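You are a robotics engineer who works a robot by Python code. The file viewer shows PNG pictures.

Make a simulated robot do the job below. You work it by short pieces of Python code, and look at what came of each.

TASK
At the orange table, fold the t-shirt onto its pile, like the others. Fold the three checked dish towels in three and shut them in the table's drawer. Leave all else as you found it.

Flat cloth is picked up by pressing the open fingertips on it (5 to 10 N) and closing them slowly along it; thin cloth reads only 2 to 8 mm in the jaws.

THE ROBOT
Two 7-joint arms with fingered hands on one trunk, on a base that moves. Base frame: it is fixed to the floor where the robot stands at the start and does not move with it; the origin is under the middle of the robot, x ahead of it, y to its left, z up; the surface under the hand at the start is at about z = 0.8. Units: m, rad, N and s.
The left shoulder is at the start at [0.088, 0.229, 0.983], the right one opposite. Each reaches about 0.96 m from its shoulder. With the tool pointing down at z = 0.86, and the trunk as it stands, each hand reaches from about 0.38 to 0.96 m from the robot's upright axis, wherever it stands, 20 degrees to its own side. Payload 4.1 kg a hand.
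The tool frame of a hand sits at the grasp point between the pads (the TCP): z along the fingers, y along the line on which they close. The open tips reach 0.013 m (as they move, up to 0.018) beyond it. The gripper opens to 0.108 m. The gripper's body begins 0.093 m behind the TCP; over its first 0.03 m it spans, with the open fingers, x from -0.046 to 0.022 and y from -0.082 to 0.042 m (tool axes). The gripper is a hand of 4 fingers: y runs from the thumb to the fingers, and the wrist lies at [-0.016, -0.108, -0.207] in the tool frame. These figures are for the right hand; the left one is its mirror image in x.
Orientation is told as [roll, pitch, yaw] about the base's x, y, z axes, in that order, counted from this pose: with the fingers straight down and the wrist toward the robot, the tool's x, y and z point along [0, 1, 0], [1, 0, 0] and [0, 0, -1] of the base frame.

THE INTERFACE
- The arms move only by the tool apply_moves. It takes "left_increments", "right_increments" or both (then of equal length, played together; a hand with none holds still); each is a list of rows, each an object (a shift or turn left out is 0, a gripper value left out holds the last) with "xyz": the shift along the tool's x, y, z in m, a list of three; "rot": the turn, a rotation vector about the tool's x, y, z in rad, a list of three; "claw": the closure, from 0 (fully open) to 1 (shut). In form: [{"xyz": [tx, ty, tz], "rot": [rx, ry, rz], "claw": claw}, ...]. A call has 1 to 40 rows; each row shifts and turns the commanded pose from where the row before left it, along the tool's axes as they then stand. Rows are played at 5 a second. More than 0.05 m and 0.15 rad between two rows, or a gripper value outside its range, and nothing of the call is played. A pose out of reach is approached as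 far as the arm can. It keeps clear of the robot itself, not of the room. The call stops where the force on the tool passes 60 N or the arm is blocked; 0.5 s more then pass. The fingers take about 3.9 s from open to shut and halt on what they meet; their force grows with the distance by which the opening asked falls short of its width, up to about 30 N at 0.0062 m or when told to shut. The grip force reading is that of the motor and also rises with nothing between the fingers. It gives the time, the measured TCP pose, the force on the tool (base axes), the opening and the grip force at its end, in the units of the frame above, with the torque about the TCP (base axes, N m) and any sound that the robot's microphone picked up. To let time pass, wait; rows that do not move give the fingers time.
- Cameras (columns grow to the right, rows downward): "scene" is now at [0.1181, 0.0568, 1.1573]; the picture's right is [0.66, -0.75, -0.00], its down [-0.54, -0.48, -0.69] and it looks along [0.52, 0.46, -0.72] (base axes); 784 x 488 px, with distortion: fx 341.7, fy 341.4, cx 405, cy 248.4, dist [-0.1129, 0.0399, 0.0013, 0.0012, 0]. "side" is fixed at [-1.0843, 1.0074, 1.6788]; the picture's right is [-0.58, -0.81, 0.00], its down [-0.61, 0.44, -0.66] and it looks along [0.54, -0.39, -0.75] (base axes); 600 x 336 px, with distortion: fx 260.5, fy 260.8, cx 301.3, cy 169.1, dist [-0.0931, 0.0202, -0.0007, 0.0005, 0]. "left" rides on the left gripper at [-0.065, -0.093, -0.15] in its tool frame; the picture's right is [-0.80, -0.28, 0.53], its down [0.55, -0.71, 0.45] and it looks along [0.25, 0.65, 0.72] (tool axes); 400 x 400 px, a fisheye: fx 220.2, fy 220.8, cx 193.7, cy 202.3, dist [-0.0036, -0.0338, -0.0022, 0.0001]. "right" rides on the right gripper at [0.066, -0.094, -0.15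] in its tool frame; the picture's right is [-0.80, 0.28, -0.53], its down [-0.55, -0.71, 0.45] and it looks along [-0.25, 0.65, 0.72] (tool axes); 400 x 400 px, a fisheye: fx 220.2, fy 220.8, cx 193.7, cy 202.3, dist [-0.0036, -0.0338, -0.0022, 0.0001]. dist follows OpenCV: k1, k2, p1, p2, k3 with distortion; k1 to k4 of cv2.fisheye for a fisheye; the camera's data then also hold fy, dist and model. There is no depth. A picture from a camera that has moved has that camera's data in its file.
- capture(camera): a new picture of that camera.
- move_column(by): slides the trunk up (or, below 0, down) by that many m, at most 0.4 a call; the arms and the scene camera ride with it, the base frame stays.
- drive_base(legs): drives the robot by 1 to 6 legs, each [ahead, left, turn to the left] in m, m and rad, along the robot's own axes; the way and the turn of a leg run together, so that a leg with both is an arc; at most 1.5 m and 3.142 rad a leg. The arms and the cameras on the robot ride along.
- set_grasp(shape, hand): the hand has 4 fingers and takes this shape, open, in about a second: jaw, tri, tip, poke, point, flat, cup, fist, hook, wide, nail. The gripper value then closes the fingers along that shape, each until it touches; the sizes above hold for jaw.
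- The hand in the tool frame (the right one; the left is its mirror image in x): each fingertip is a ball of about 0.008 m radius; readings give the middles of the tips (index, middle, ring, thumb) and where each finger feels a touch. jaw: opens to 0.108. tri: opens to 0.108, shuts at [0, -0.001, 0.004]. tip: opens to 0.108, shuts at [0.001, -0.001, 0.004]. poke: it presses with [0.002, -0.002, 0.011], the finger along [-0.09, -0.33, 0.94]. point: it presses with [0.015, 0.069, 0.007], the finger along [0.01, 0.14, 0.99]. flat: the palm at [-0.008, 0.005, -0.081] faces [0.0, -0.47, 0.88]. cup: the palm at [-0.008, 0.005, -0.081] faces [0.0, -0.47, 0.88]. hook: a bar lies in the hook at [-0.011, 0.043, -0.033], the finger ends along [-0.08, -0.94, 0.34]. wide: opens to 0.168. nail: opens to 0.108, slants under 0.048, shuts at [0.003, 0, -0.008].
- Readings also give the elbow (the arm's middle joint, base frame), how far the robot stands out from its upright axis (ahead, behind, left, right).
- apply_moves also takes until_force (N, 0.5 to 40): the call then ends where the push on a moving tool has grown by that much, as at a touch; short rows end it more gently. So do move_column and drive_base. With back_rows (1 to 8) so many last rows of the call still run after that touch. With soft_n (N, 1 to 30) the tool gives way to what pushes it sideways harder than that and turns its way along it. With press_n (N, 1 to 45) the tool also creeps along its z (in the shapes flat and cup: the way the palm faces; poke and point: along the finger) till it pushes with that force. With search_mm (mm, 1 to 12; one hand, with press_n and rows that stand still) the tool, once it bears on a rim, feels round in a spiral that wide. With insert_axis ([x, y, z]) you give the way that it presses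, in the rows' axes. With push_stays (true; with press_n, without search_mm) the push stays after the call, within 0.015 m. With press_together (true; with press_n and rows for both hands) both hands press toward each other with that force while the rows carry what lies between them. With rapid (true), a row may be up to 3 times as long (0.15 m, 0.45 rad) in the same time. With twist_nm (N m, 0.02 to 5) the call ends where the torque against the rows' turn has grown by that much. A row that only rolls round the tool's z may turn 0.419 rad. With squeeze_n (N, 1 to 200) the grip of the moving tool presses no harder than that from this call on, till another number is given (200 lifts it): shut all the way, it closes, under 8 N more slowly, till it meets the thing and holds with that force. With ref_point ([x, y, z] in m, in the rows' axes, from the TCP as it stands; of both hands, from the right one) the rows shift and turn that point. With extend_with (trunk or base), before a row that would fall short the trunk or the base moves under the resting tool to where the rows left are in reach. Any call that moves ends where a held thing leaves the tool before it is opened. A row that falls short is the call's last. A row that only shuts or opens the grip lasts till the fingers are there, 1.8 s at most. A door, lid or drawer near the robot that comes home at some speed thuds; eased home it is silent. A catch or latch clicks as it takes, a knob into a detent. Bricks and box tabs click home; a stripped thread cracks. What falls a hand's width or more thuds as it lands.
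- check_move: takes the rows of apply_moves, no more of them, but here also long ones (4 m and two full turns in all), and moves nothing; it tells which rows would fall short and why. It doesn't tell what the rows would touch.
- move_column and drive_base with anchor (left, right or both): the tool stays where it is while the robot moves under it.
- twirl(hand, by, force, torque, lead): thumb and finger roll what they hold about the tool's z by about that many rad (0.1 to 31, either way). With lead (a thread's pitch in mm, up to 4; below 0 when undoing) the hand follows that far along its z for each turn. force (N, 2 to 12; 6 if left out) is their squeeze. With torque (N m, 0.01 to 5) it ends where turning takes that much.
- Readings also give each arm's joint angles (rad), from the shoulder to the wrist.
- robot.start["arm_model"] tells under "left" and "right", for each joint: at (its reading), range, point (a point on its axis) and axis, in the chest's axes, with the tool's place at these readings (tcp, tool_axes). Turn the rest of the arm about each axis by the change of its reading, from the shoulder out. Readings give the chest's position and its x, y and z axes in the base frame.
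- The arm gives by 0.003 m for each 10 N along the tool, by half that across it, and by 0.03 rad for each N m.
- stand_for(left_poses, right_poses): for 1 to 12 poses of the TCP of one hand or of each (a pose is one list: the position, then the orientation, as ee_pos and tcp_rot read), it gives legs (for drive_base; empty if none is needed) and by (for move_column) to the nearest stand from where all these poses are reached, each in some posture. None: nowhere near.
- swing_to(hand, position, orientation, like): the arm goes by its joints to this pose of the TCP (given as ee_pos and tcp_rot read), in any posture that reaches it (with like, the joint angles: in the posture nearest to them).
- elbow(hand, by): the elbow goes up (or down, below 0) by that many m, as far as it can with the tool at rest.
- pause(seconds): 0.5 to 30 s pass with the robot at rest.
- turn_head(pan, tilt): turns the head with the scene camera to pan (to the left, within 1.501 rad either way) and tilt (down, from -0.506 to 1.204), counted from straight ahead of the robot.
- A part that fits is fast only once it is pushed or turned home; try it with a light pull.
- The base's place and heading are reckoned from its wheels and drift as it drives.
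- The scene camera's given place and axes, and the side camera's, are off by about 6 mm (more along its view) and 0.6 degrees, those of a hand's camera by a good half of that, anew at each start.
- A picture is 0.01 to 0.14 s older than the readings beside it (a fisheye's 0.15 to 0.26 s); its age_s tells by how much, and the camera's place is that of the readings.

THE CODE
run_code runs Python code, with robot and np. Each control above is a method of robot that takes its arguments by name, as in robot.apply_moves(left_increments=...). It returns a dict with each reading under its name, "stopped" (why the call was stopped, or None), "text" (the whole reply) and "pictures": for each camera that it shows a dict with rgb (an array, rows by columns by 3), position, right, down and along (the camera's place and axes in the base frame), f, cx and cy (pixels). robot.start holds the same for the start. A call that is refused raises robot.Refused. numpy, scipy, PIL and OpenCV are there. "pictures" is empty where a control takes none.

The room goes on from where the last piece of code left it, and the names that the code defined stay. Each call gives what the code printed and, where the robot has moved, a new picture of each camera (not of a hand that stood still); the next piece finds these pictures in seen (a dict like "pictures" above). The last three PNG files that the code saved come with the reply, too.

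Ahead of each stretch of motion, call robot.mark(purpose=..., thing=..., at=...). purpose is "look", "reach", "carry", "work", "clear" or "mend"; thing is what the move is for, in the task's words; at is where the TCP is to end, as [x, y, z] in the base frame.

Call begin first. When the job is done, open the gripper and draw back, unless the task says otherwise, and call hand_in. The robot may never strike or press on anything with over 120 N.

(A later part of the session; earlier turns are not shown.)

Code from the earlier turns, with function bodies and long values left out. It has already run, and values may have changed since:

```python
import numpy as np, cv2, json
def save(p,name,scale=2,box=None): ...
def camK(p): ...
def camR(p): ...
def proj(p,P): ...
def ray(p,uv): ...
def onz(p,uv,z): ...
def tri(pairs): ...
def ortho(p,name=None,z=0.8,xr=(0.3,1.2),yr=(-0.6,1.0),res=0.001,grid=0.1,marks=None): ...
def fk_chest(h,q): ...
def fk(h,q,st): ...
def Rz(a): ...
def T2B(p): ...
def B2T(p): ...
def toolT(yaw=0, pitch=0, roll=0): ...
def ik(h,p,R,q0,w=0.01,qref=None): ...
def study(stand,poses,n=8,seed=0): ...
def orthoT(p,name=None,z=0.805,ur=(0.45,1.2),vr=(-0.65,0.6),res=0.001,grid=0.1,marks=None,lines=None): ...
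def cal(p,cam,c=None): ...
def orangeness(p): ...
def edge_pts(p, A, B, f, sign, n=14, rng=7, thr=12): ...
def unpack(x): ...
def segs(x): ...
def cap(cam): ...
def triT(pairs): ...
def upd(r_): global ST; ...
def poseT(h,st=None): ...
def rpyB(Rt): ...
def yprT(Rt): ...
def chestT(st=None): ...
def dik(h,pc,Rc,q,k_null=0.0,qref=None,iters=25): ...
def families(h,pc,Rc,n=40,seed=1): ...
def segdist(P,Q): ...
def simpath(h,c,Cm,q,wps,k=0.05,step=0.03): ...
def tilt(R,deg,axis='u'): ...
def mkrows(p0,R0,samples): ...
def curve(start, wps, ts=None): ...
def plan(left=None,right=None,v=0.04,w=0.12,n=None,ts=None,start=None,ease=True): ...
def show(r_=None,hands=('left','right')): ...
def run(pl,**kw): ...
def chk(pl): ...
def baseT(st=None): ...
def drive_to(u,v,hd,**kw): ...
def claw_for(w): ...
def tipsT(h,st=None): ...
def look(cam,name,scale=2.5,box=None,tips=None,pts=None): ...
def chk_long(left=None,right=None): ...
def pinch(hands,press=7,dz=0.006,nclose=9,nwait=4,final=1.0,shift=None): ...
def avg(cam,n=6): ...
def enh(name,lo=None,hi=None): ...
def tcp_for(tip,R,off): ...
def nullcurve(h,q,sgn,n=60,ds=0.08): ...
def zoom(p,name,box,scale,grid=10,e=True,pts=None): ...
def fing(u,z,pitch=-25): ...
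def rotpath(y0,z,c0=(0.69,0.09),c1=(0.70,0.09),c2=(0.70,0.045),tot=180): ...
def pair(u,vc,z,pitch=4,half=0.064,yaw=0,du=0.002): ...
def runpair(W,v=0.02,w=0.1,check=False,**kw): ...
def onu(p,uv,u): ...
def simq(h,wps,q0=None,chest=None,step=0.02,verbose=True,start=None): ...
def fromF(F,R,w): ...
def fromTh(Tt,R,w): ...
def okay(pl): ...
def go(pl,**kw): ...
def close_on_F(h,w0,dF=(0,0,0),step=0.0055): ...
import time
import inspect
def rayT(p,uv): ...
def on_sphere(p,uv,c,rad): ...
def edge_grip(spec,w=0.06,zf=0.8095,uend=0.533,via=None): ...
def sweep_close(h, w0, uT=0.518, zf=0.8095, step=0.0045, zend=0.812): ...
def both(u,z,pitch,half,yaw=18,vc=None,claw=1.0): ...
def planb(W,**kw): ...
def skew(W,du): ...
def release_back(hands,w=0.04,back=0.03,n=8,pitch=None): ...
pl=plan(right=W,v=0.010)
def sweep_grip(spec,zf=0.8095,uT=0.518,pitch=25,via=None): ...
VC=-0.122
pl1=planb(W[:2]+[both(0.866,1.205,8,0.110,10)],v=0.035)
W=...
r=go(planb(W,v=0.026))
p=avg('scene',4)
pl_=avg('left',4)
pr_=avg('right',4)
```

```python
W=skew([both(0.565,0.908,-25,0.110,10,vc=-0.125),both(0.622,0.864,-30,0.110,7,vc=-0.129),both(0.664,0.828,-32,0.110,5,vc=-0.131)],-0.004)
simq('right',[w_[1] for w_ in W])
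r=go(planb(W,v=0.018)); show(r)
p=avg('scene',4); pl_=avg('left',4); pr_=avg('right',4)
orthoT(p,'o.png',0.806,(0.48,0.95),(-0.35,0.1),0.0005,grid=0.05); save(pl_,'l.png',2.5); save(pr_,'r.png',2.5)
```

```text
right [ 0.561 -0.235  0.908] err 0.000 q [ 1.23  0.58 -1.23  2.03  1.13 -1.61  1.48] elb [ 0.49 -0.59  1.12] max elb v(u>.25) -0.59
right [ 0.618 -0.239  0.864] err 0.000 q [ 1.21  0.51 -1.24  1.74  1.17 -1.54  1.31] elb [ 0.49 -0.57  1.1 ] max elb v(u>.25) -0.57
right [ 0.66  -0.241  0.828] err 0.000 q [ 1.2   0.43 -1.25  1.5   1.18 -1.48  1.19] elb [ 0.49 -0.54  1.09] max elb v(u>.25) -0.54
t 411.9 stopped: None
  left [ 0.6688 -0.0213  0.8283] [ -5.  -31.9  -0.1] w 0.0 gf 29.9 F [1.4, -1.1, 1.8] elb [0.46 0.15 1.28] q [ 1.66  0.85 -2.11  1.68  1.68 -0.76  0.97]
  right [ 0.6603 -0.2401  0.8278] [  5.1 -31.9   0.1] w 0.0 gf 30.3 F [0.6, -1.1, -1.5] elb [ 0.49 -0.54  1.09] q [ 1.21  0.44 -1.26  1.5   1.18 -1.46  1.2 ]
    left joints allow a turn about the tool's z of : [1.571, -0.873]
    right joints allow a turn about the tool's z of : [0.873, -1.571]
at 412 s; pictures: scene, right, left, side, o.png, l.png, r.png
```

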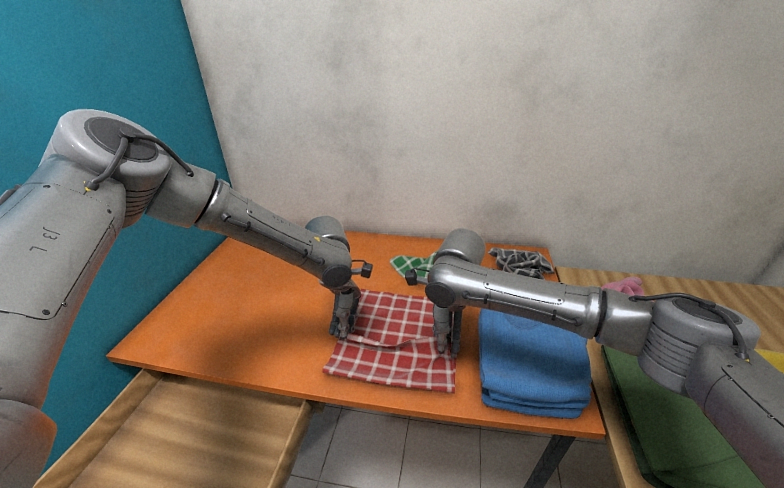

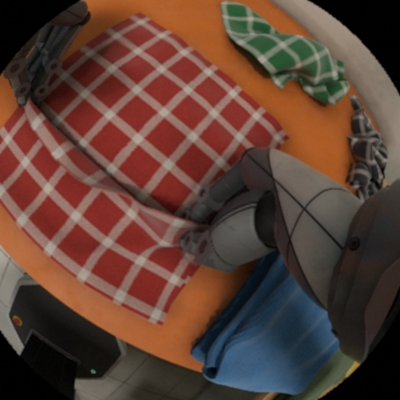

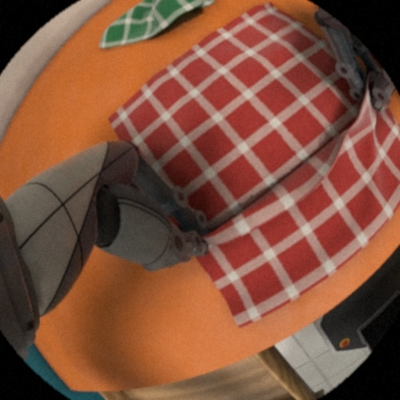

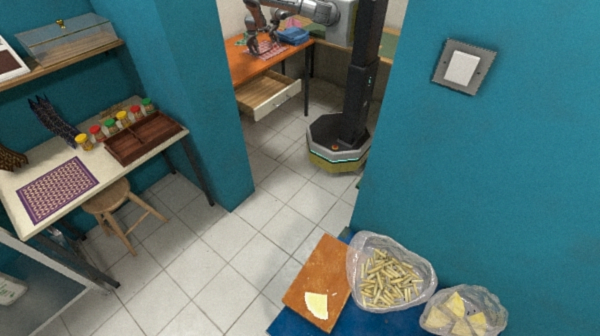

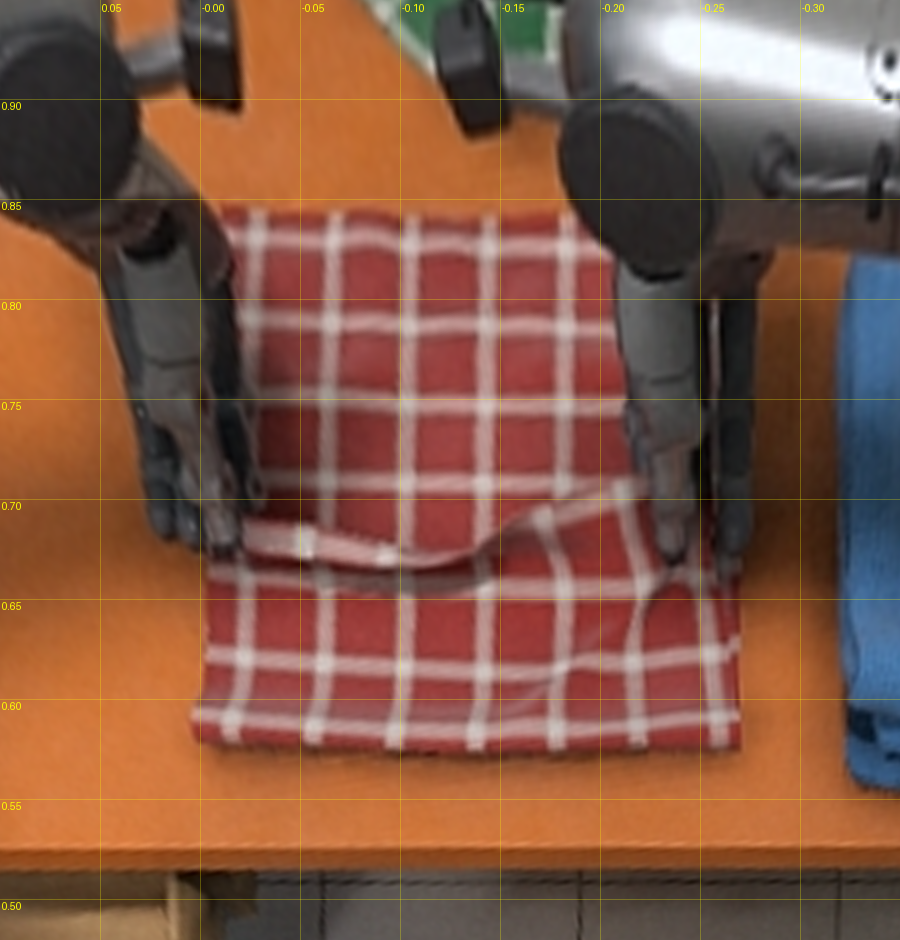

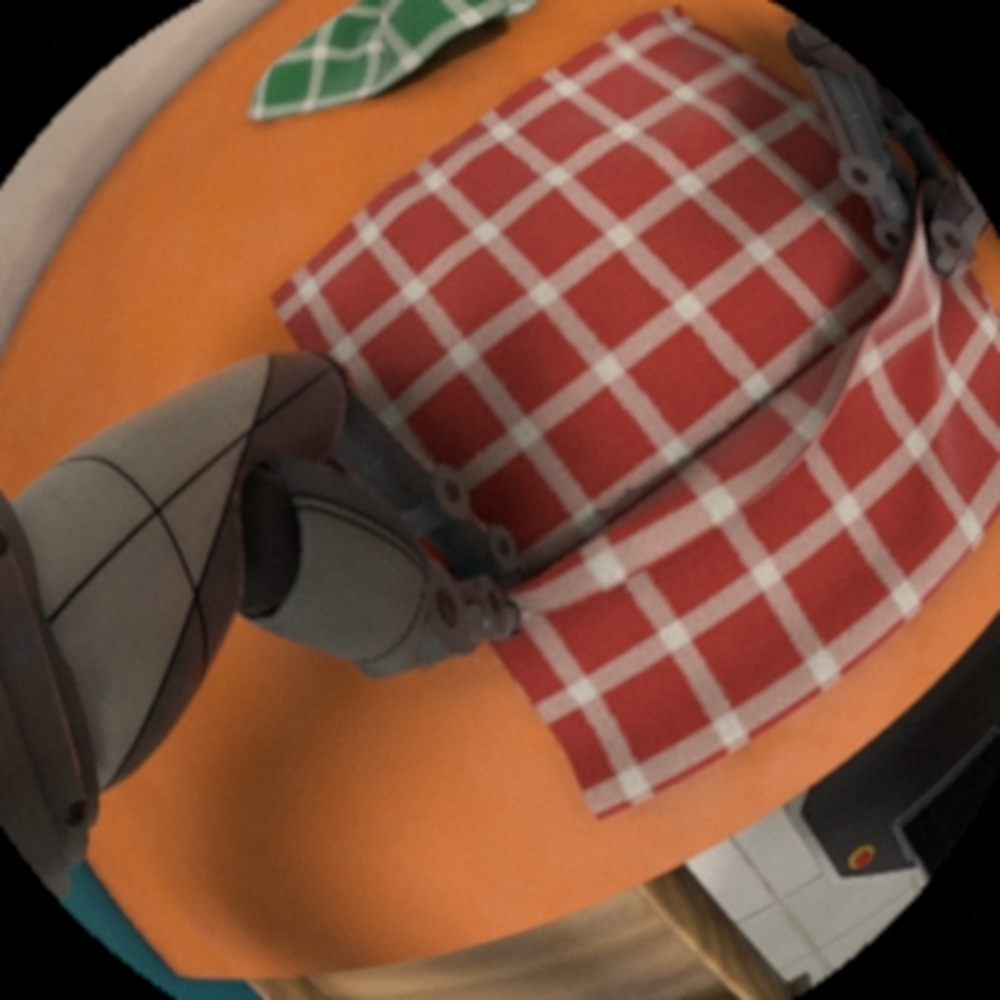

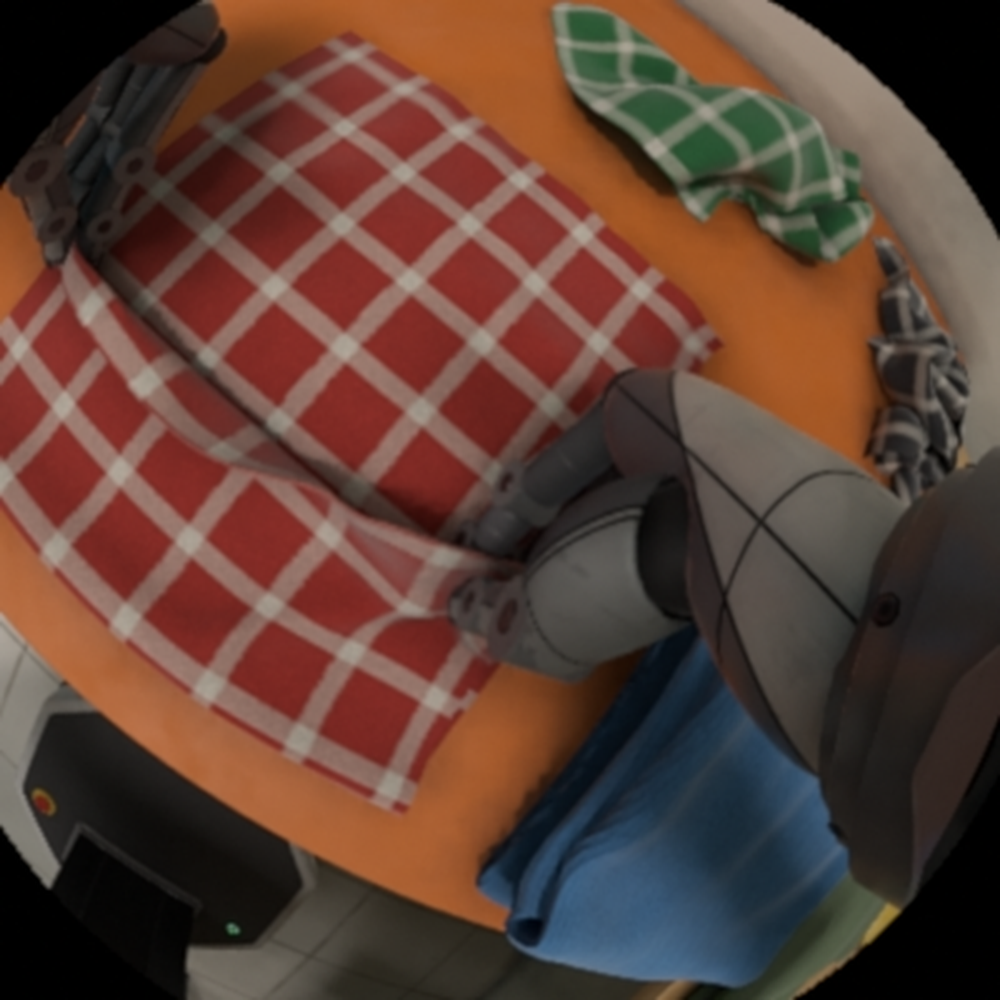

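```python
def rel_far(h,yaw,ub,vb,dv=0.0):
    p0,R0=poseT(h); T0=p0+R0@np.array([0,-0.0085,0.0027])
    return [(fromTh([T0[0],T0[1],0.828],toolT(yaw,-14),0.018),toolT(yaw,-14),claw_for(0.018)),
            (fromTh([T0[0]+0.002,T0[1],0.820],toolT(yaw,4),0.036),toolT(yaw,4),claw_for(0.036)),
            (fromTh([T0[0]+0.02,T0[1]+dv*0.4,0.8175],toolT(yaw,12),0.045),toolT(yaw,12),claw_for(0.045)),
            (fromTh([ub,T0[1]+dv,0.8175],toolT(yaw,14),0.05),toolT(yaw,14),claw_for(0.05)),
            (fromTh([ub+0.004,T0[1]+dv,0.845],toolT(yaw,16),0.055),toolT(yaw,16),claw_for(0.055))]
pl=plan(left=rel_far('left',-5,0.708,0,-0.012),right=rel_far('right',5,0.705,0,0.005),v=0.016,w=0.09,ts=[0.2,0.42,0.62,0.82,1.0],ease=False)
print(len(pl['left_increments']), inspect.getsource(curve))
```

```text
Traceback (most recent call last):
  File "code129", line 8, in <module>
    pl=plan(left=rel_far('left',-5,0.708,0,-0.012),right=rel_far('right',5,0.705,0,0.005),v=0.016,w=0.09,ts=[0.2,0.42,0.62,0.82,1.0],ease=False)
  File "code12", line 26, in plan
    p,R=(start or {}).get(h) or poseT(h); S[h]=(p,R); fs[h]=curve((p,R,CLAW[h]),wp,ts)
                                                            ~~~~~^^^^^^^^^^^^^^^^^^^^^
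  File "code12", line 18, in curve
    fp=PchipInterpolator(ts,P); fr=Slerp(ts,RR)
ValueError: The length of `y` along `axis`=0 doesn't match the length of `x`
at 412 s; pictures: none, as the robot has not moved
```

```python
pl=plan(left=rel_far('left',-5,0.708,0,-0.012),right=rel_far('right',5,0.705,0,0.005),v=0.016,w=0.09,ts=[0,0.2,0.42,0.62,0.82,1.0],ease=False)
print(len(pl['left_increments']))
r=go(pl)
robot.mark(purpose='reach',thing='red checked dish towel',at=list(T2B([0.56,-0.03,0.80])))
RL=toolT(-4,25); RR=toolT(4,25); w=0.08
WL=[(fromF([0.63,-0.03,0.885],RL,w),RL,claw_for(w))]; WR=[(fromF([0.63,-0.238,0.885],RR,w),RR,claw_for(w))]
r=go(plan(left=WL,right=WR,v=0.03)); show(r)
p=avg('scene',4); pl_=avg('left',4); pr_=avg('right',4)
orthoT(p,'o.png',0.806,(0.48,0.95),(-0.35,0.1),0.0005,grid=0.05); save(pl_,'l.png',2.5); save(pr_,'r.png',2.5)
```

```text
18
t 418.1 stopped: None
  left [ 0.5856 -0.0266  0.8691] [-3.9 25.1 -0.3] w 0.0828 gf 0.1 F [-0.7, 0.9, -0.6] elb [0.34 0.3  1.16] q [ 1.09  1.22 -1.91  2.3  -0.36 -1.23  2.08]
  right [ 0.5852 -0.241   0.8693] [ 4.1 24.9 -0.2] w 0.0828 gf 0.0 F [-1.4, 0.6, -2.6] elb [ 0.44 -0.61  1.01] q [ 0.96  0.54 -1.57  2.14 -0.15 -1.71  1.76]
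    left joints allow a turn about the tool's z of : [5.934, -1.222]
    right joints allow a turn about the tool's z of : [0.873, -3.665]
at 418 s; pictures: scene, right, left, side, o.png, l.png, r.png
```

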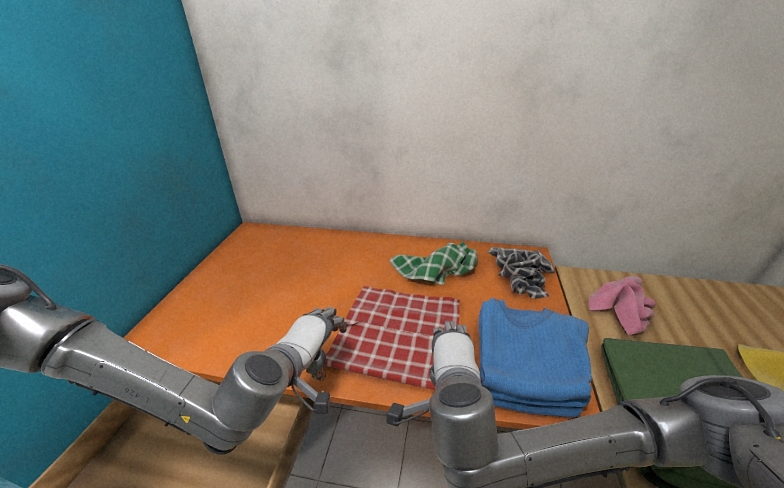

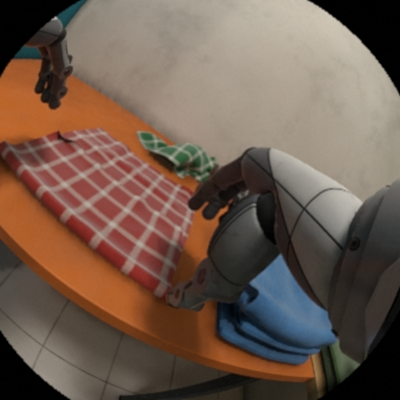

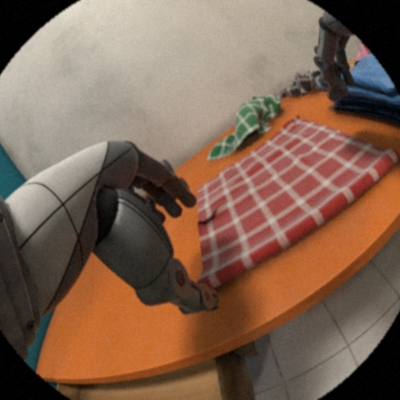

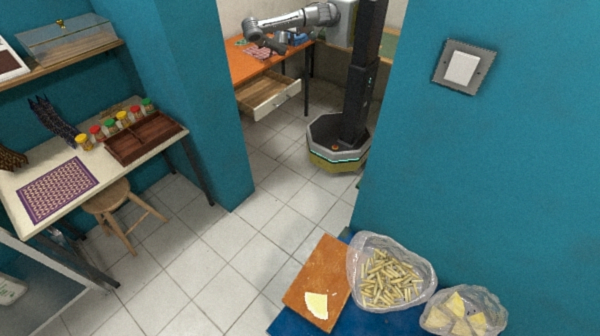

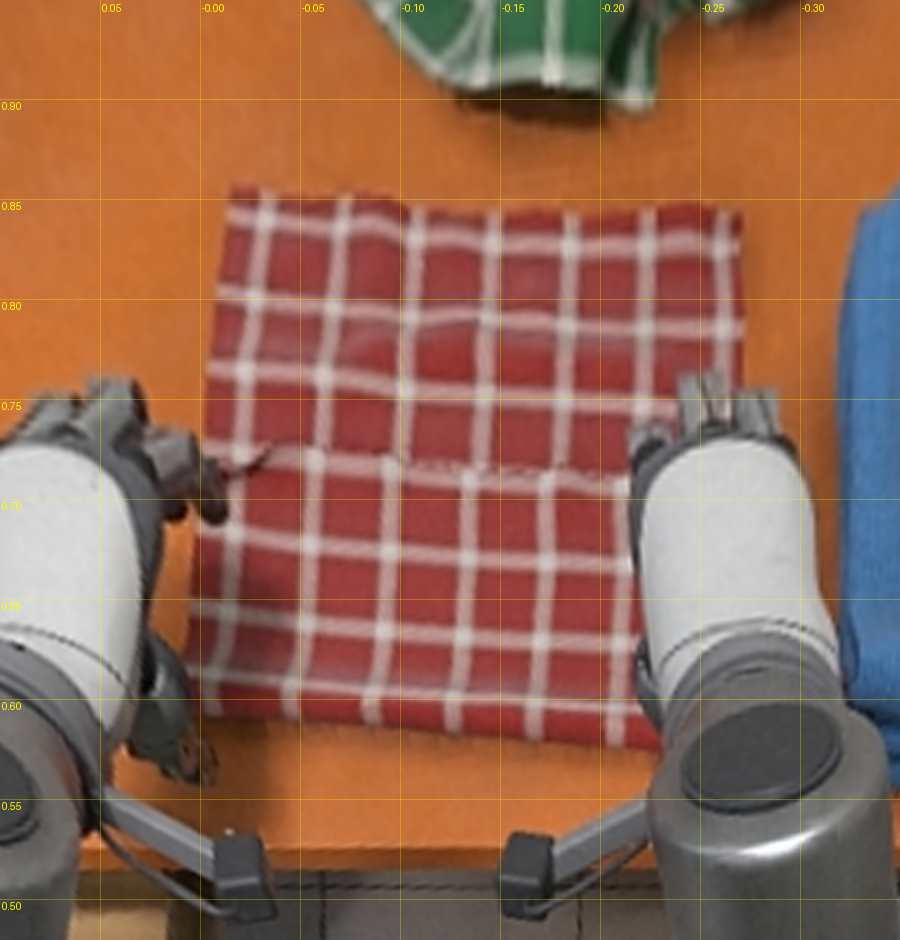

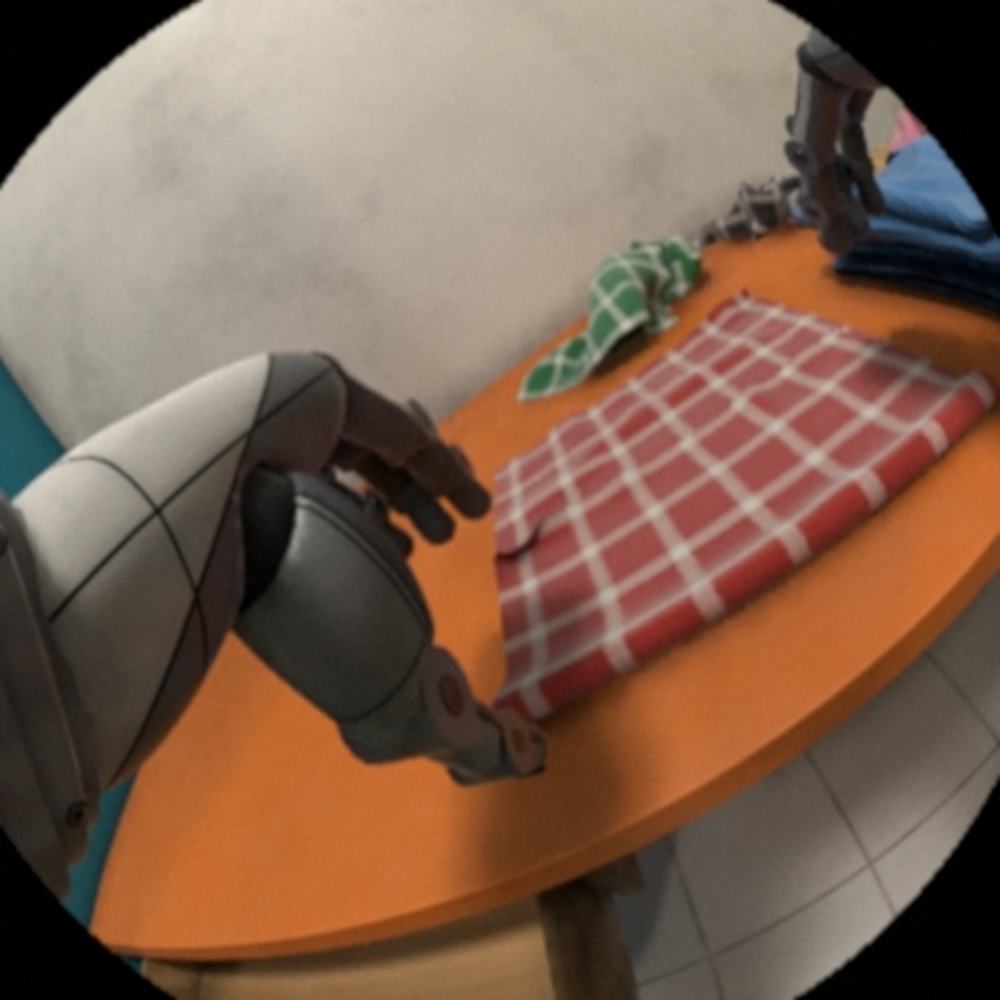

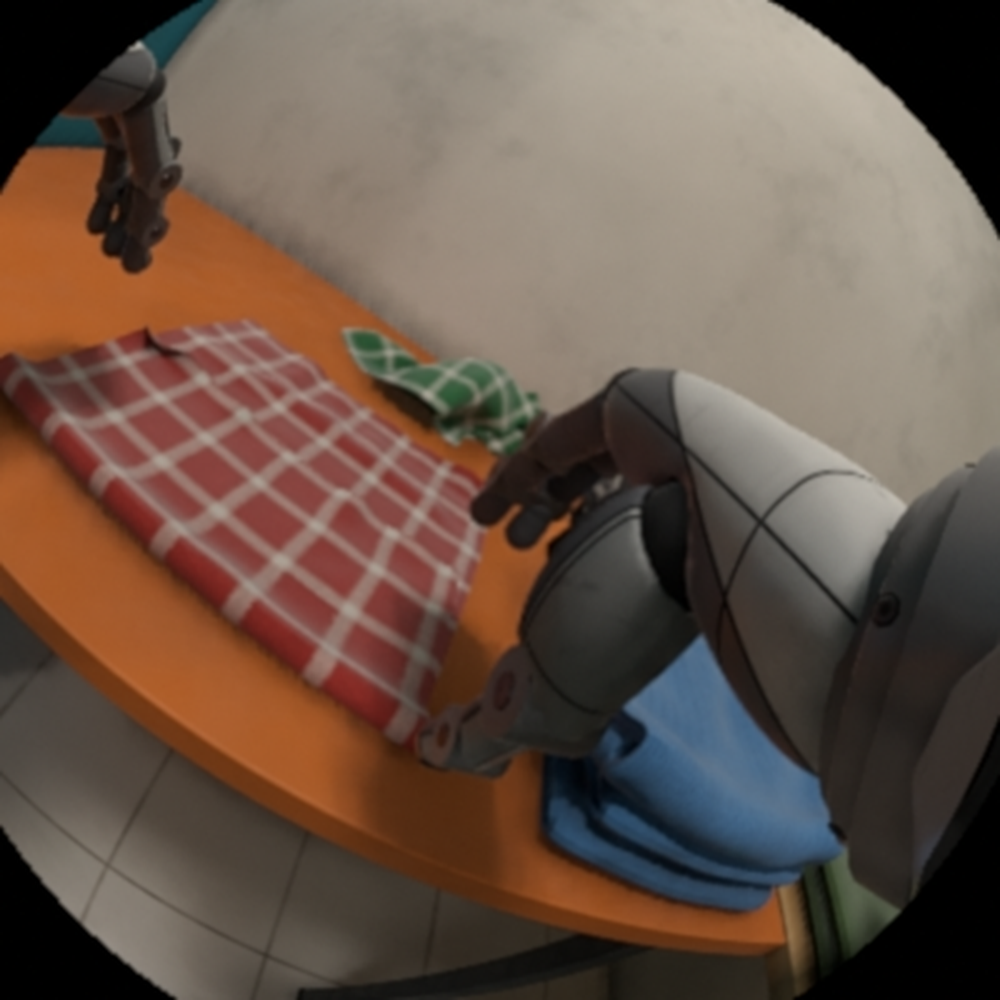

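```python
robot.mark(purpose='reach',thing='red checked dish towel',at=list(T2B([0.523,-0.028,0.812])))
RL=toolT(-3,25); RR=toolT(3,25)
via={'left':[(fromF([0.618,-0.028,0.868],RL,0.10),RL,claw_for(0.10))],'right':[(fromF([0.604,-0.235,0.865],RR,0.088),RR,claw_for(0.088))]}
r=sweep_grip({'left':((0.628,-0.028),-3),'right':((0.612,-0.235),3)},zf=0.8115,via=via); show(r)
p=avg('scene',4); pl_=avg('left',4); pr_=avg('right',4)
orthoT(p,'o.png',0.806,(0.48,0.95),(-0.35,0.1),0.0005,grid=0.05); save(pl_,'l.png',2.5); save(pr_,'r.png',2.5)
```

```text
left F [ 0.6276 -0.0281  0.8113] T [ 0.5181 -0.014   0.762 ] w 0.1076 0.1055
right F [ 0.6109 -0.2344  0.8108] T [ 0.5191 -0.2459  0.7691] w 0.0894 0.0879
t 425.4 stopped: None
  left [ 0.5243 -0.0266  0.8144] [-3.1 24.8  0.1] w 0.0008 gf 30.2 F [0.3, 7.3, -0.9] elb [0.33 0.3  1.11] q [ 0.92  1.16 -1.96  2.3  -0.53 -1.37  2.11]
  right [ 0.5233 -0.2353  0.8141] [ 3.3 24.7  0. ] w 0.0 gf 29.8 F [-1.0, 1.8, 1.8] elb [ 0.41 -0.59  0.96] q [ 0.85  0.46 -1.7   2.12 -0.31 -1.79  1.82]
    left_mean force : [-1.94, -0.05, 1.1]
    right_mean force : [-1.21, 2.04, 0.64]
    left joints allow a turn about the tool's z of : [5.934, -0.873]
    right joints allow a turn about the tool's z of : [0.873, -3.316]
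at 426 s; pictures: scene, right, left, side, o.png, l.png, r.png
```

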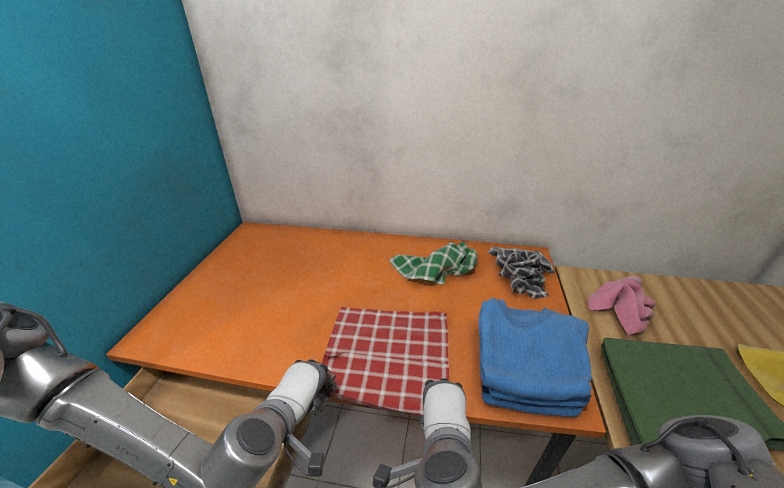

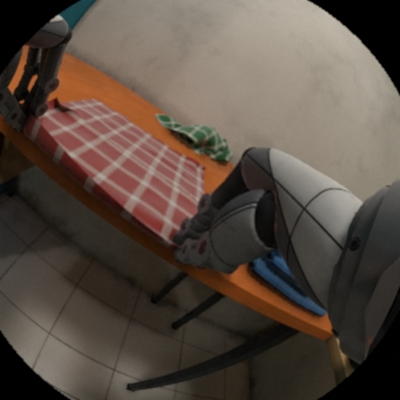

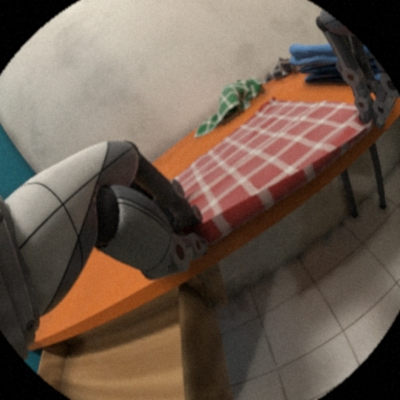

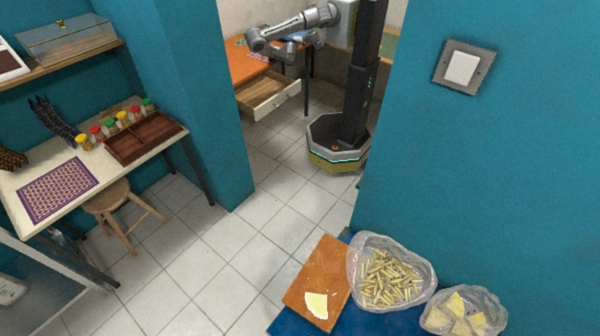

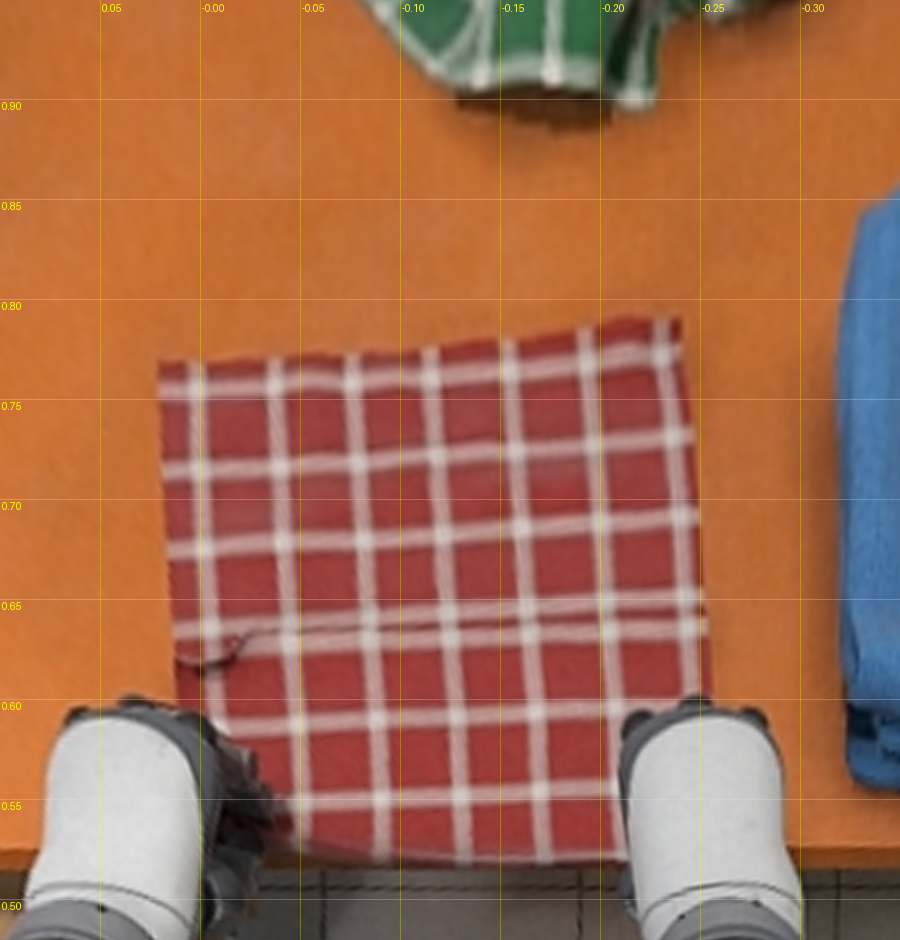

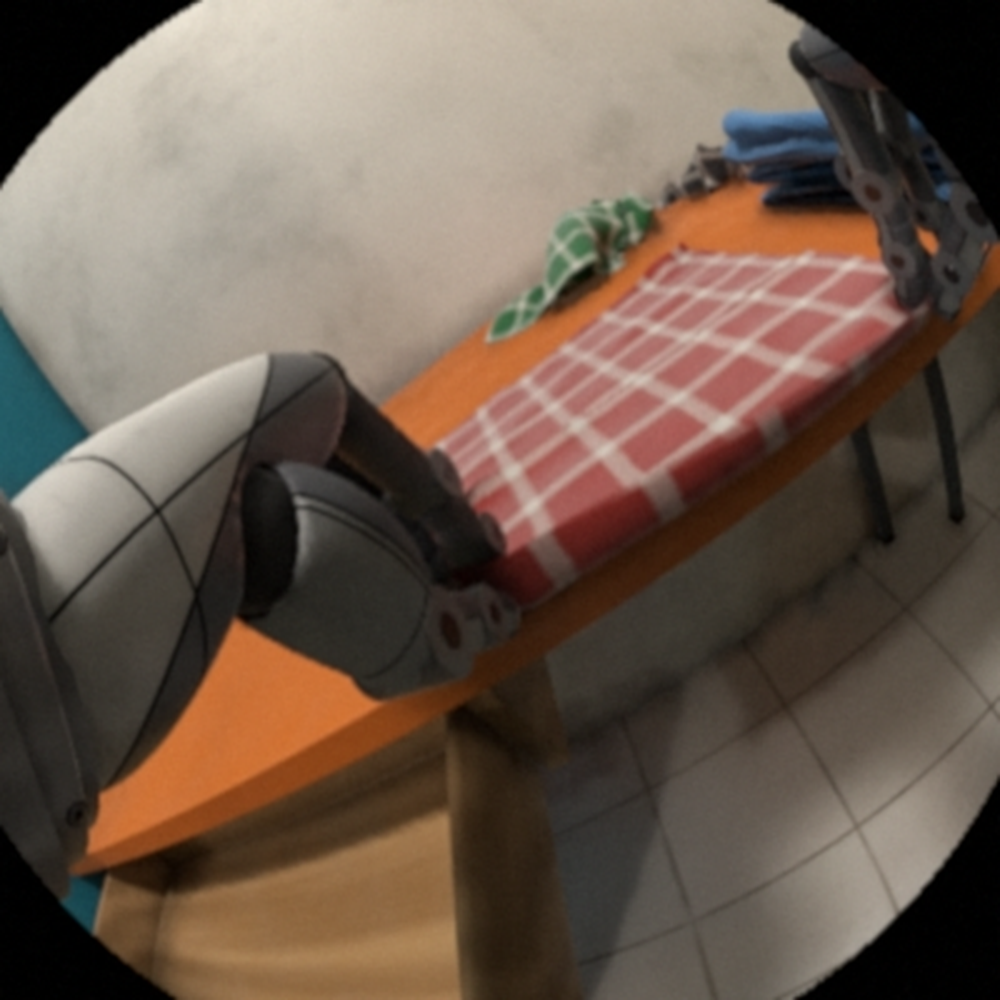

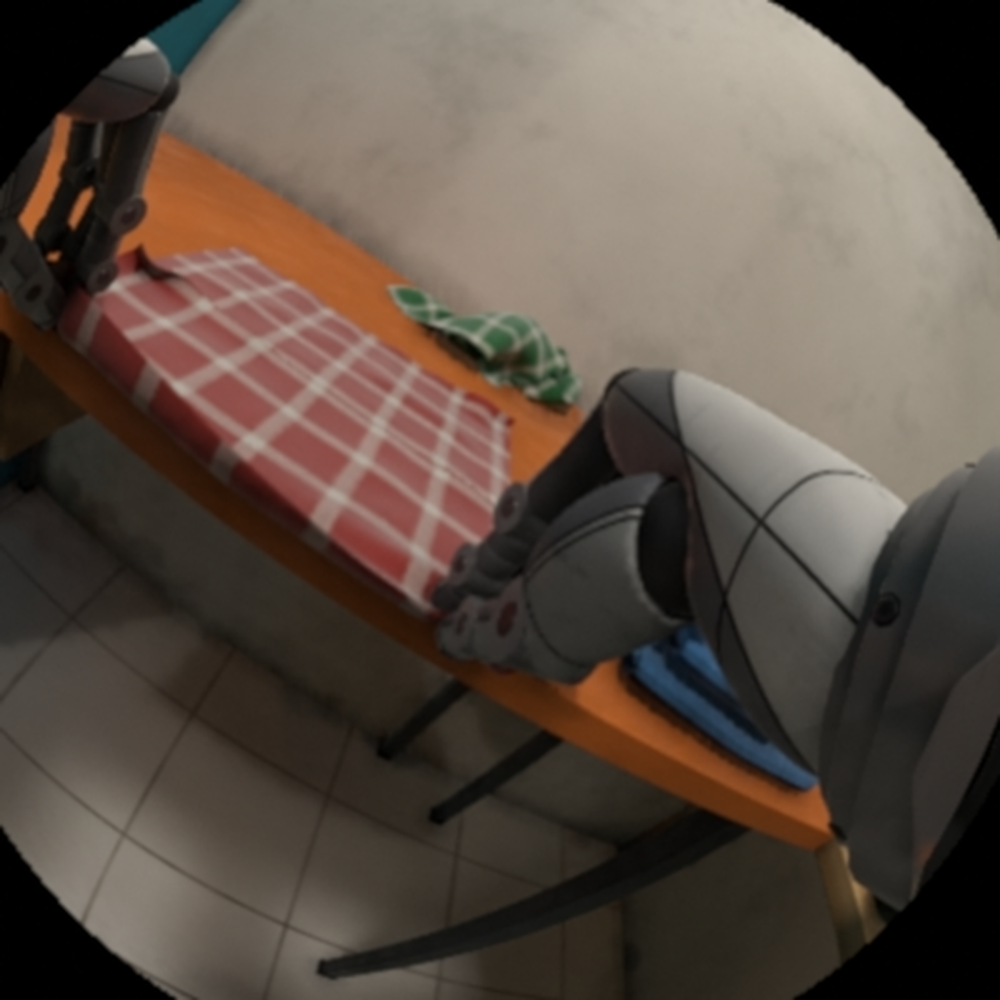

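```python
robot.mark(purpose='work',thing='red checked dish towel',at=list(T2B([0.755,-0.01,0.83])))
VC=-0.130
r=go(planb(skew([both(0.530,0.848,20,0.103,3)],0.002),v=0.014)); show(r)
look('left','l.png',2.5); look('right','r.png',2.5)
```

```text
t 427.1 stopped: None
  left [ 0.5284 -0.027   0.848 ] [-3.1 20.2 -0. ] w 0.0 gf 30.1 F [-3.4, 1.8, -0.3] elb [0.33 0.3  1.15] q [ 1.01  1.22 -1.94  2.41 -0.36 -1.33  2.05]
  right [ 0.5321 -0.2326  0.847 ] [ 2.9 20.   0.1] w 0.0 gf 30.2 F [-0.5, 0.2, -2.4] elb [ 0.42 -0.59  0.98] q [ 0.89  0.47 -1.59  2.2  -0.15 -1.83  1.76]
    left joints allow a turn about the tool's z of : [5.934, -1.047]
    right joints allow a turn about the tool's z of : [0.698, -3.491]
at 427 s; pictures: scene, right, left, side, l.png, r.png
```

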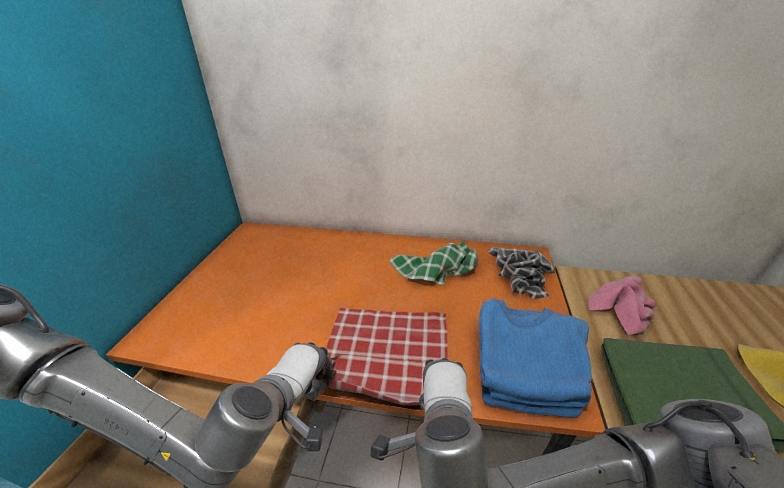

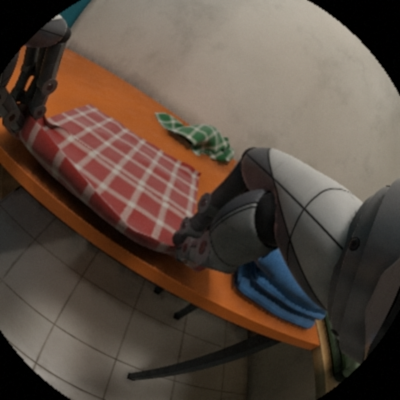

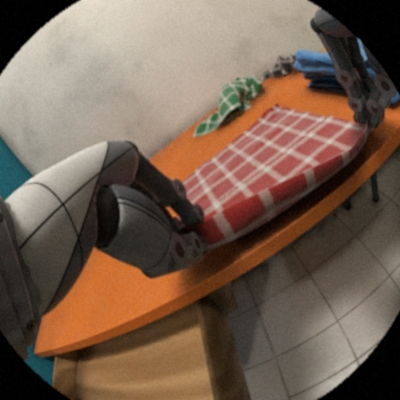

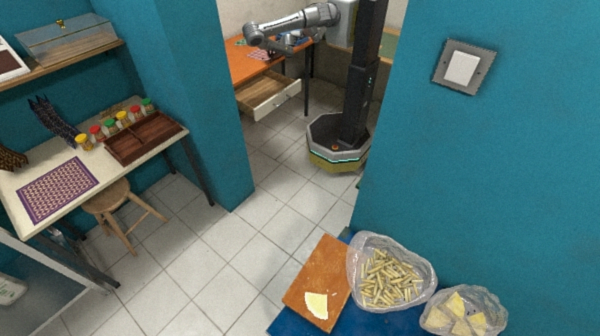

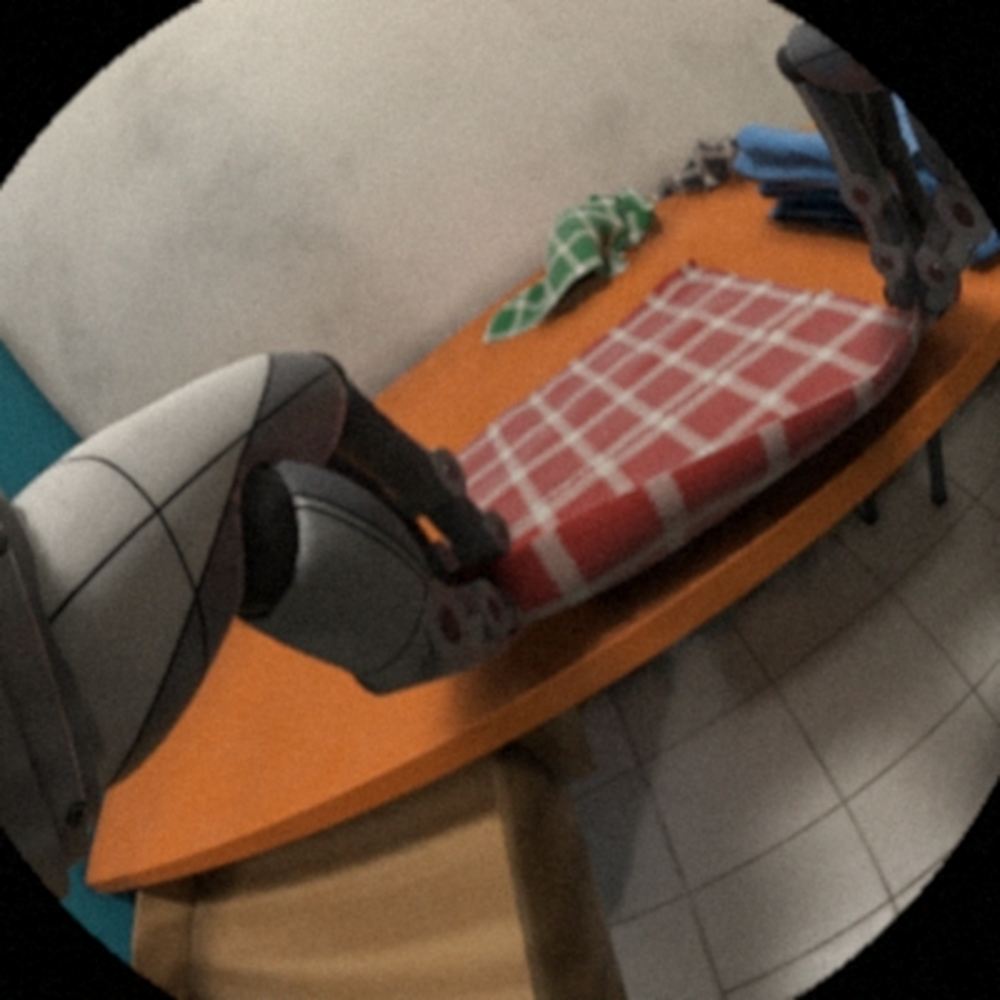

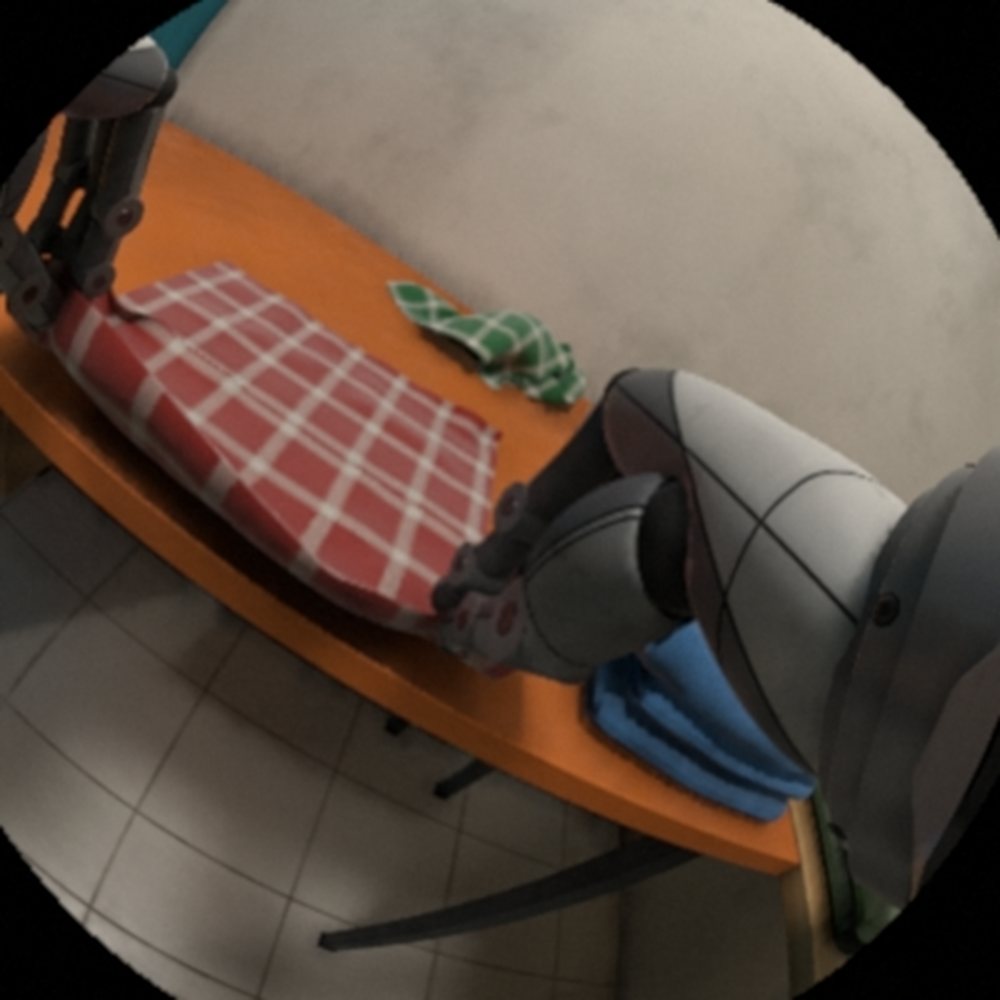

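```python
def arcW(pts,half,yaw,v0,v1,du0,du1):
    W=[]; u0,u1=pts[0][0],pts[-1][0]
    for u,z,pit in pts:
        a=(u-u0)/(u1-u0); W+=skew([both(u,z,pit,half,yaw,vc=v0+(v1-v0)*a)],du0+(du1-du0)*a)
    return W
W=arcW([(0.562,0.885,10),(0.603,0.906,0),(0.648,0.913,-10),(0.698,0.897,-19),(0.740,0.863,-26),(0.766,0.832,-28)],0.103,4,-0.128,-0.112,0.003,0.009)
simq('right',[w_[1] for w_ in W[-2:]])
r=go(planb(W,v=0.02)); show(r)
p=avg('scene',4); pl_=avg('left',4); pr_=avg('right',4)
orthoT(p,'o.png',0.81,(0.48,0.95),(-0.35,0.1),0.0005,grid=0.05); save(pl_,'l.png',2.5); save(pr_,'r.png',2.5)
```

```text
right [ 0.748 -0.217  0.863] err 0.000 q [ 1.24  0.25 -1.06  1.13  1.03 -1.5   0.97] elb [ 0.5  -0.47  1.08] max elb v(u>.25) -0.47
right [ 0.775 -0.215  0.832] err 0.000 q [ 1.29  0.13 -1.07  0.79  1.07 -1.4   0.8 ] elb [ 0.49 -0.42  1.09] max elb v(u>.25) -0.42
t 432.5 stopped: None
  left [ 0.7562 -0.0083  0.8307] [ -4.  -28.   -0.2] w 0.0 gf 30.2 F [1.0, 0.3, 1.0] elb [0.48 0.14 1.22] q [ 1.5   0.78 -1.84  1.33  1.68 -0.92  0.76]
  right [ 0.7754 -0.2158  0.8337] [  3.9 -27.6  -0.1] w 0.0 gf 29.3 F [0.4, -1.5, 0.1] elb [ 0.49 -0.43  1.1 ] q [ 1.29  0.15 -1.1   0.84  1.09 -1.39  0.84]
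    left joints allow a turn about the tool's z of : [0.873, -0.698]
    right joints allow a turn about the tool's z of : [0.349, -0.698]
at 432 s; pictures: scene, right, left, side, o.png, l.png, r.png
```

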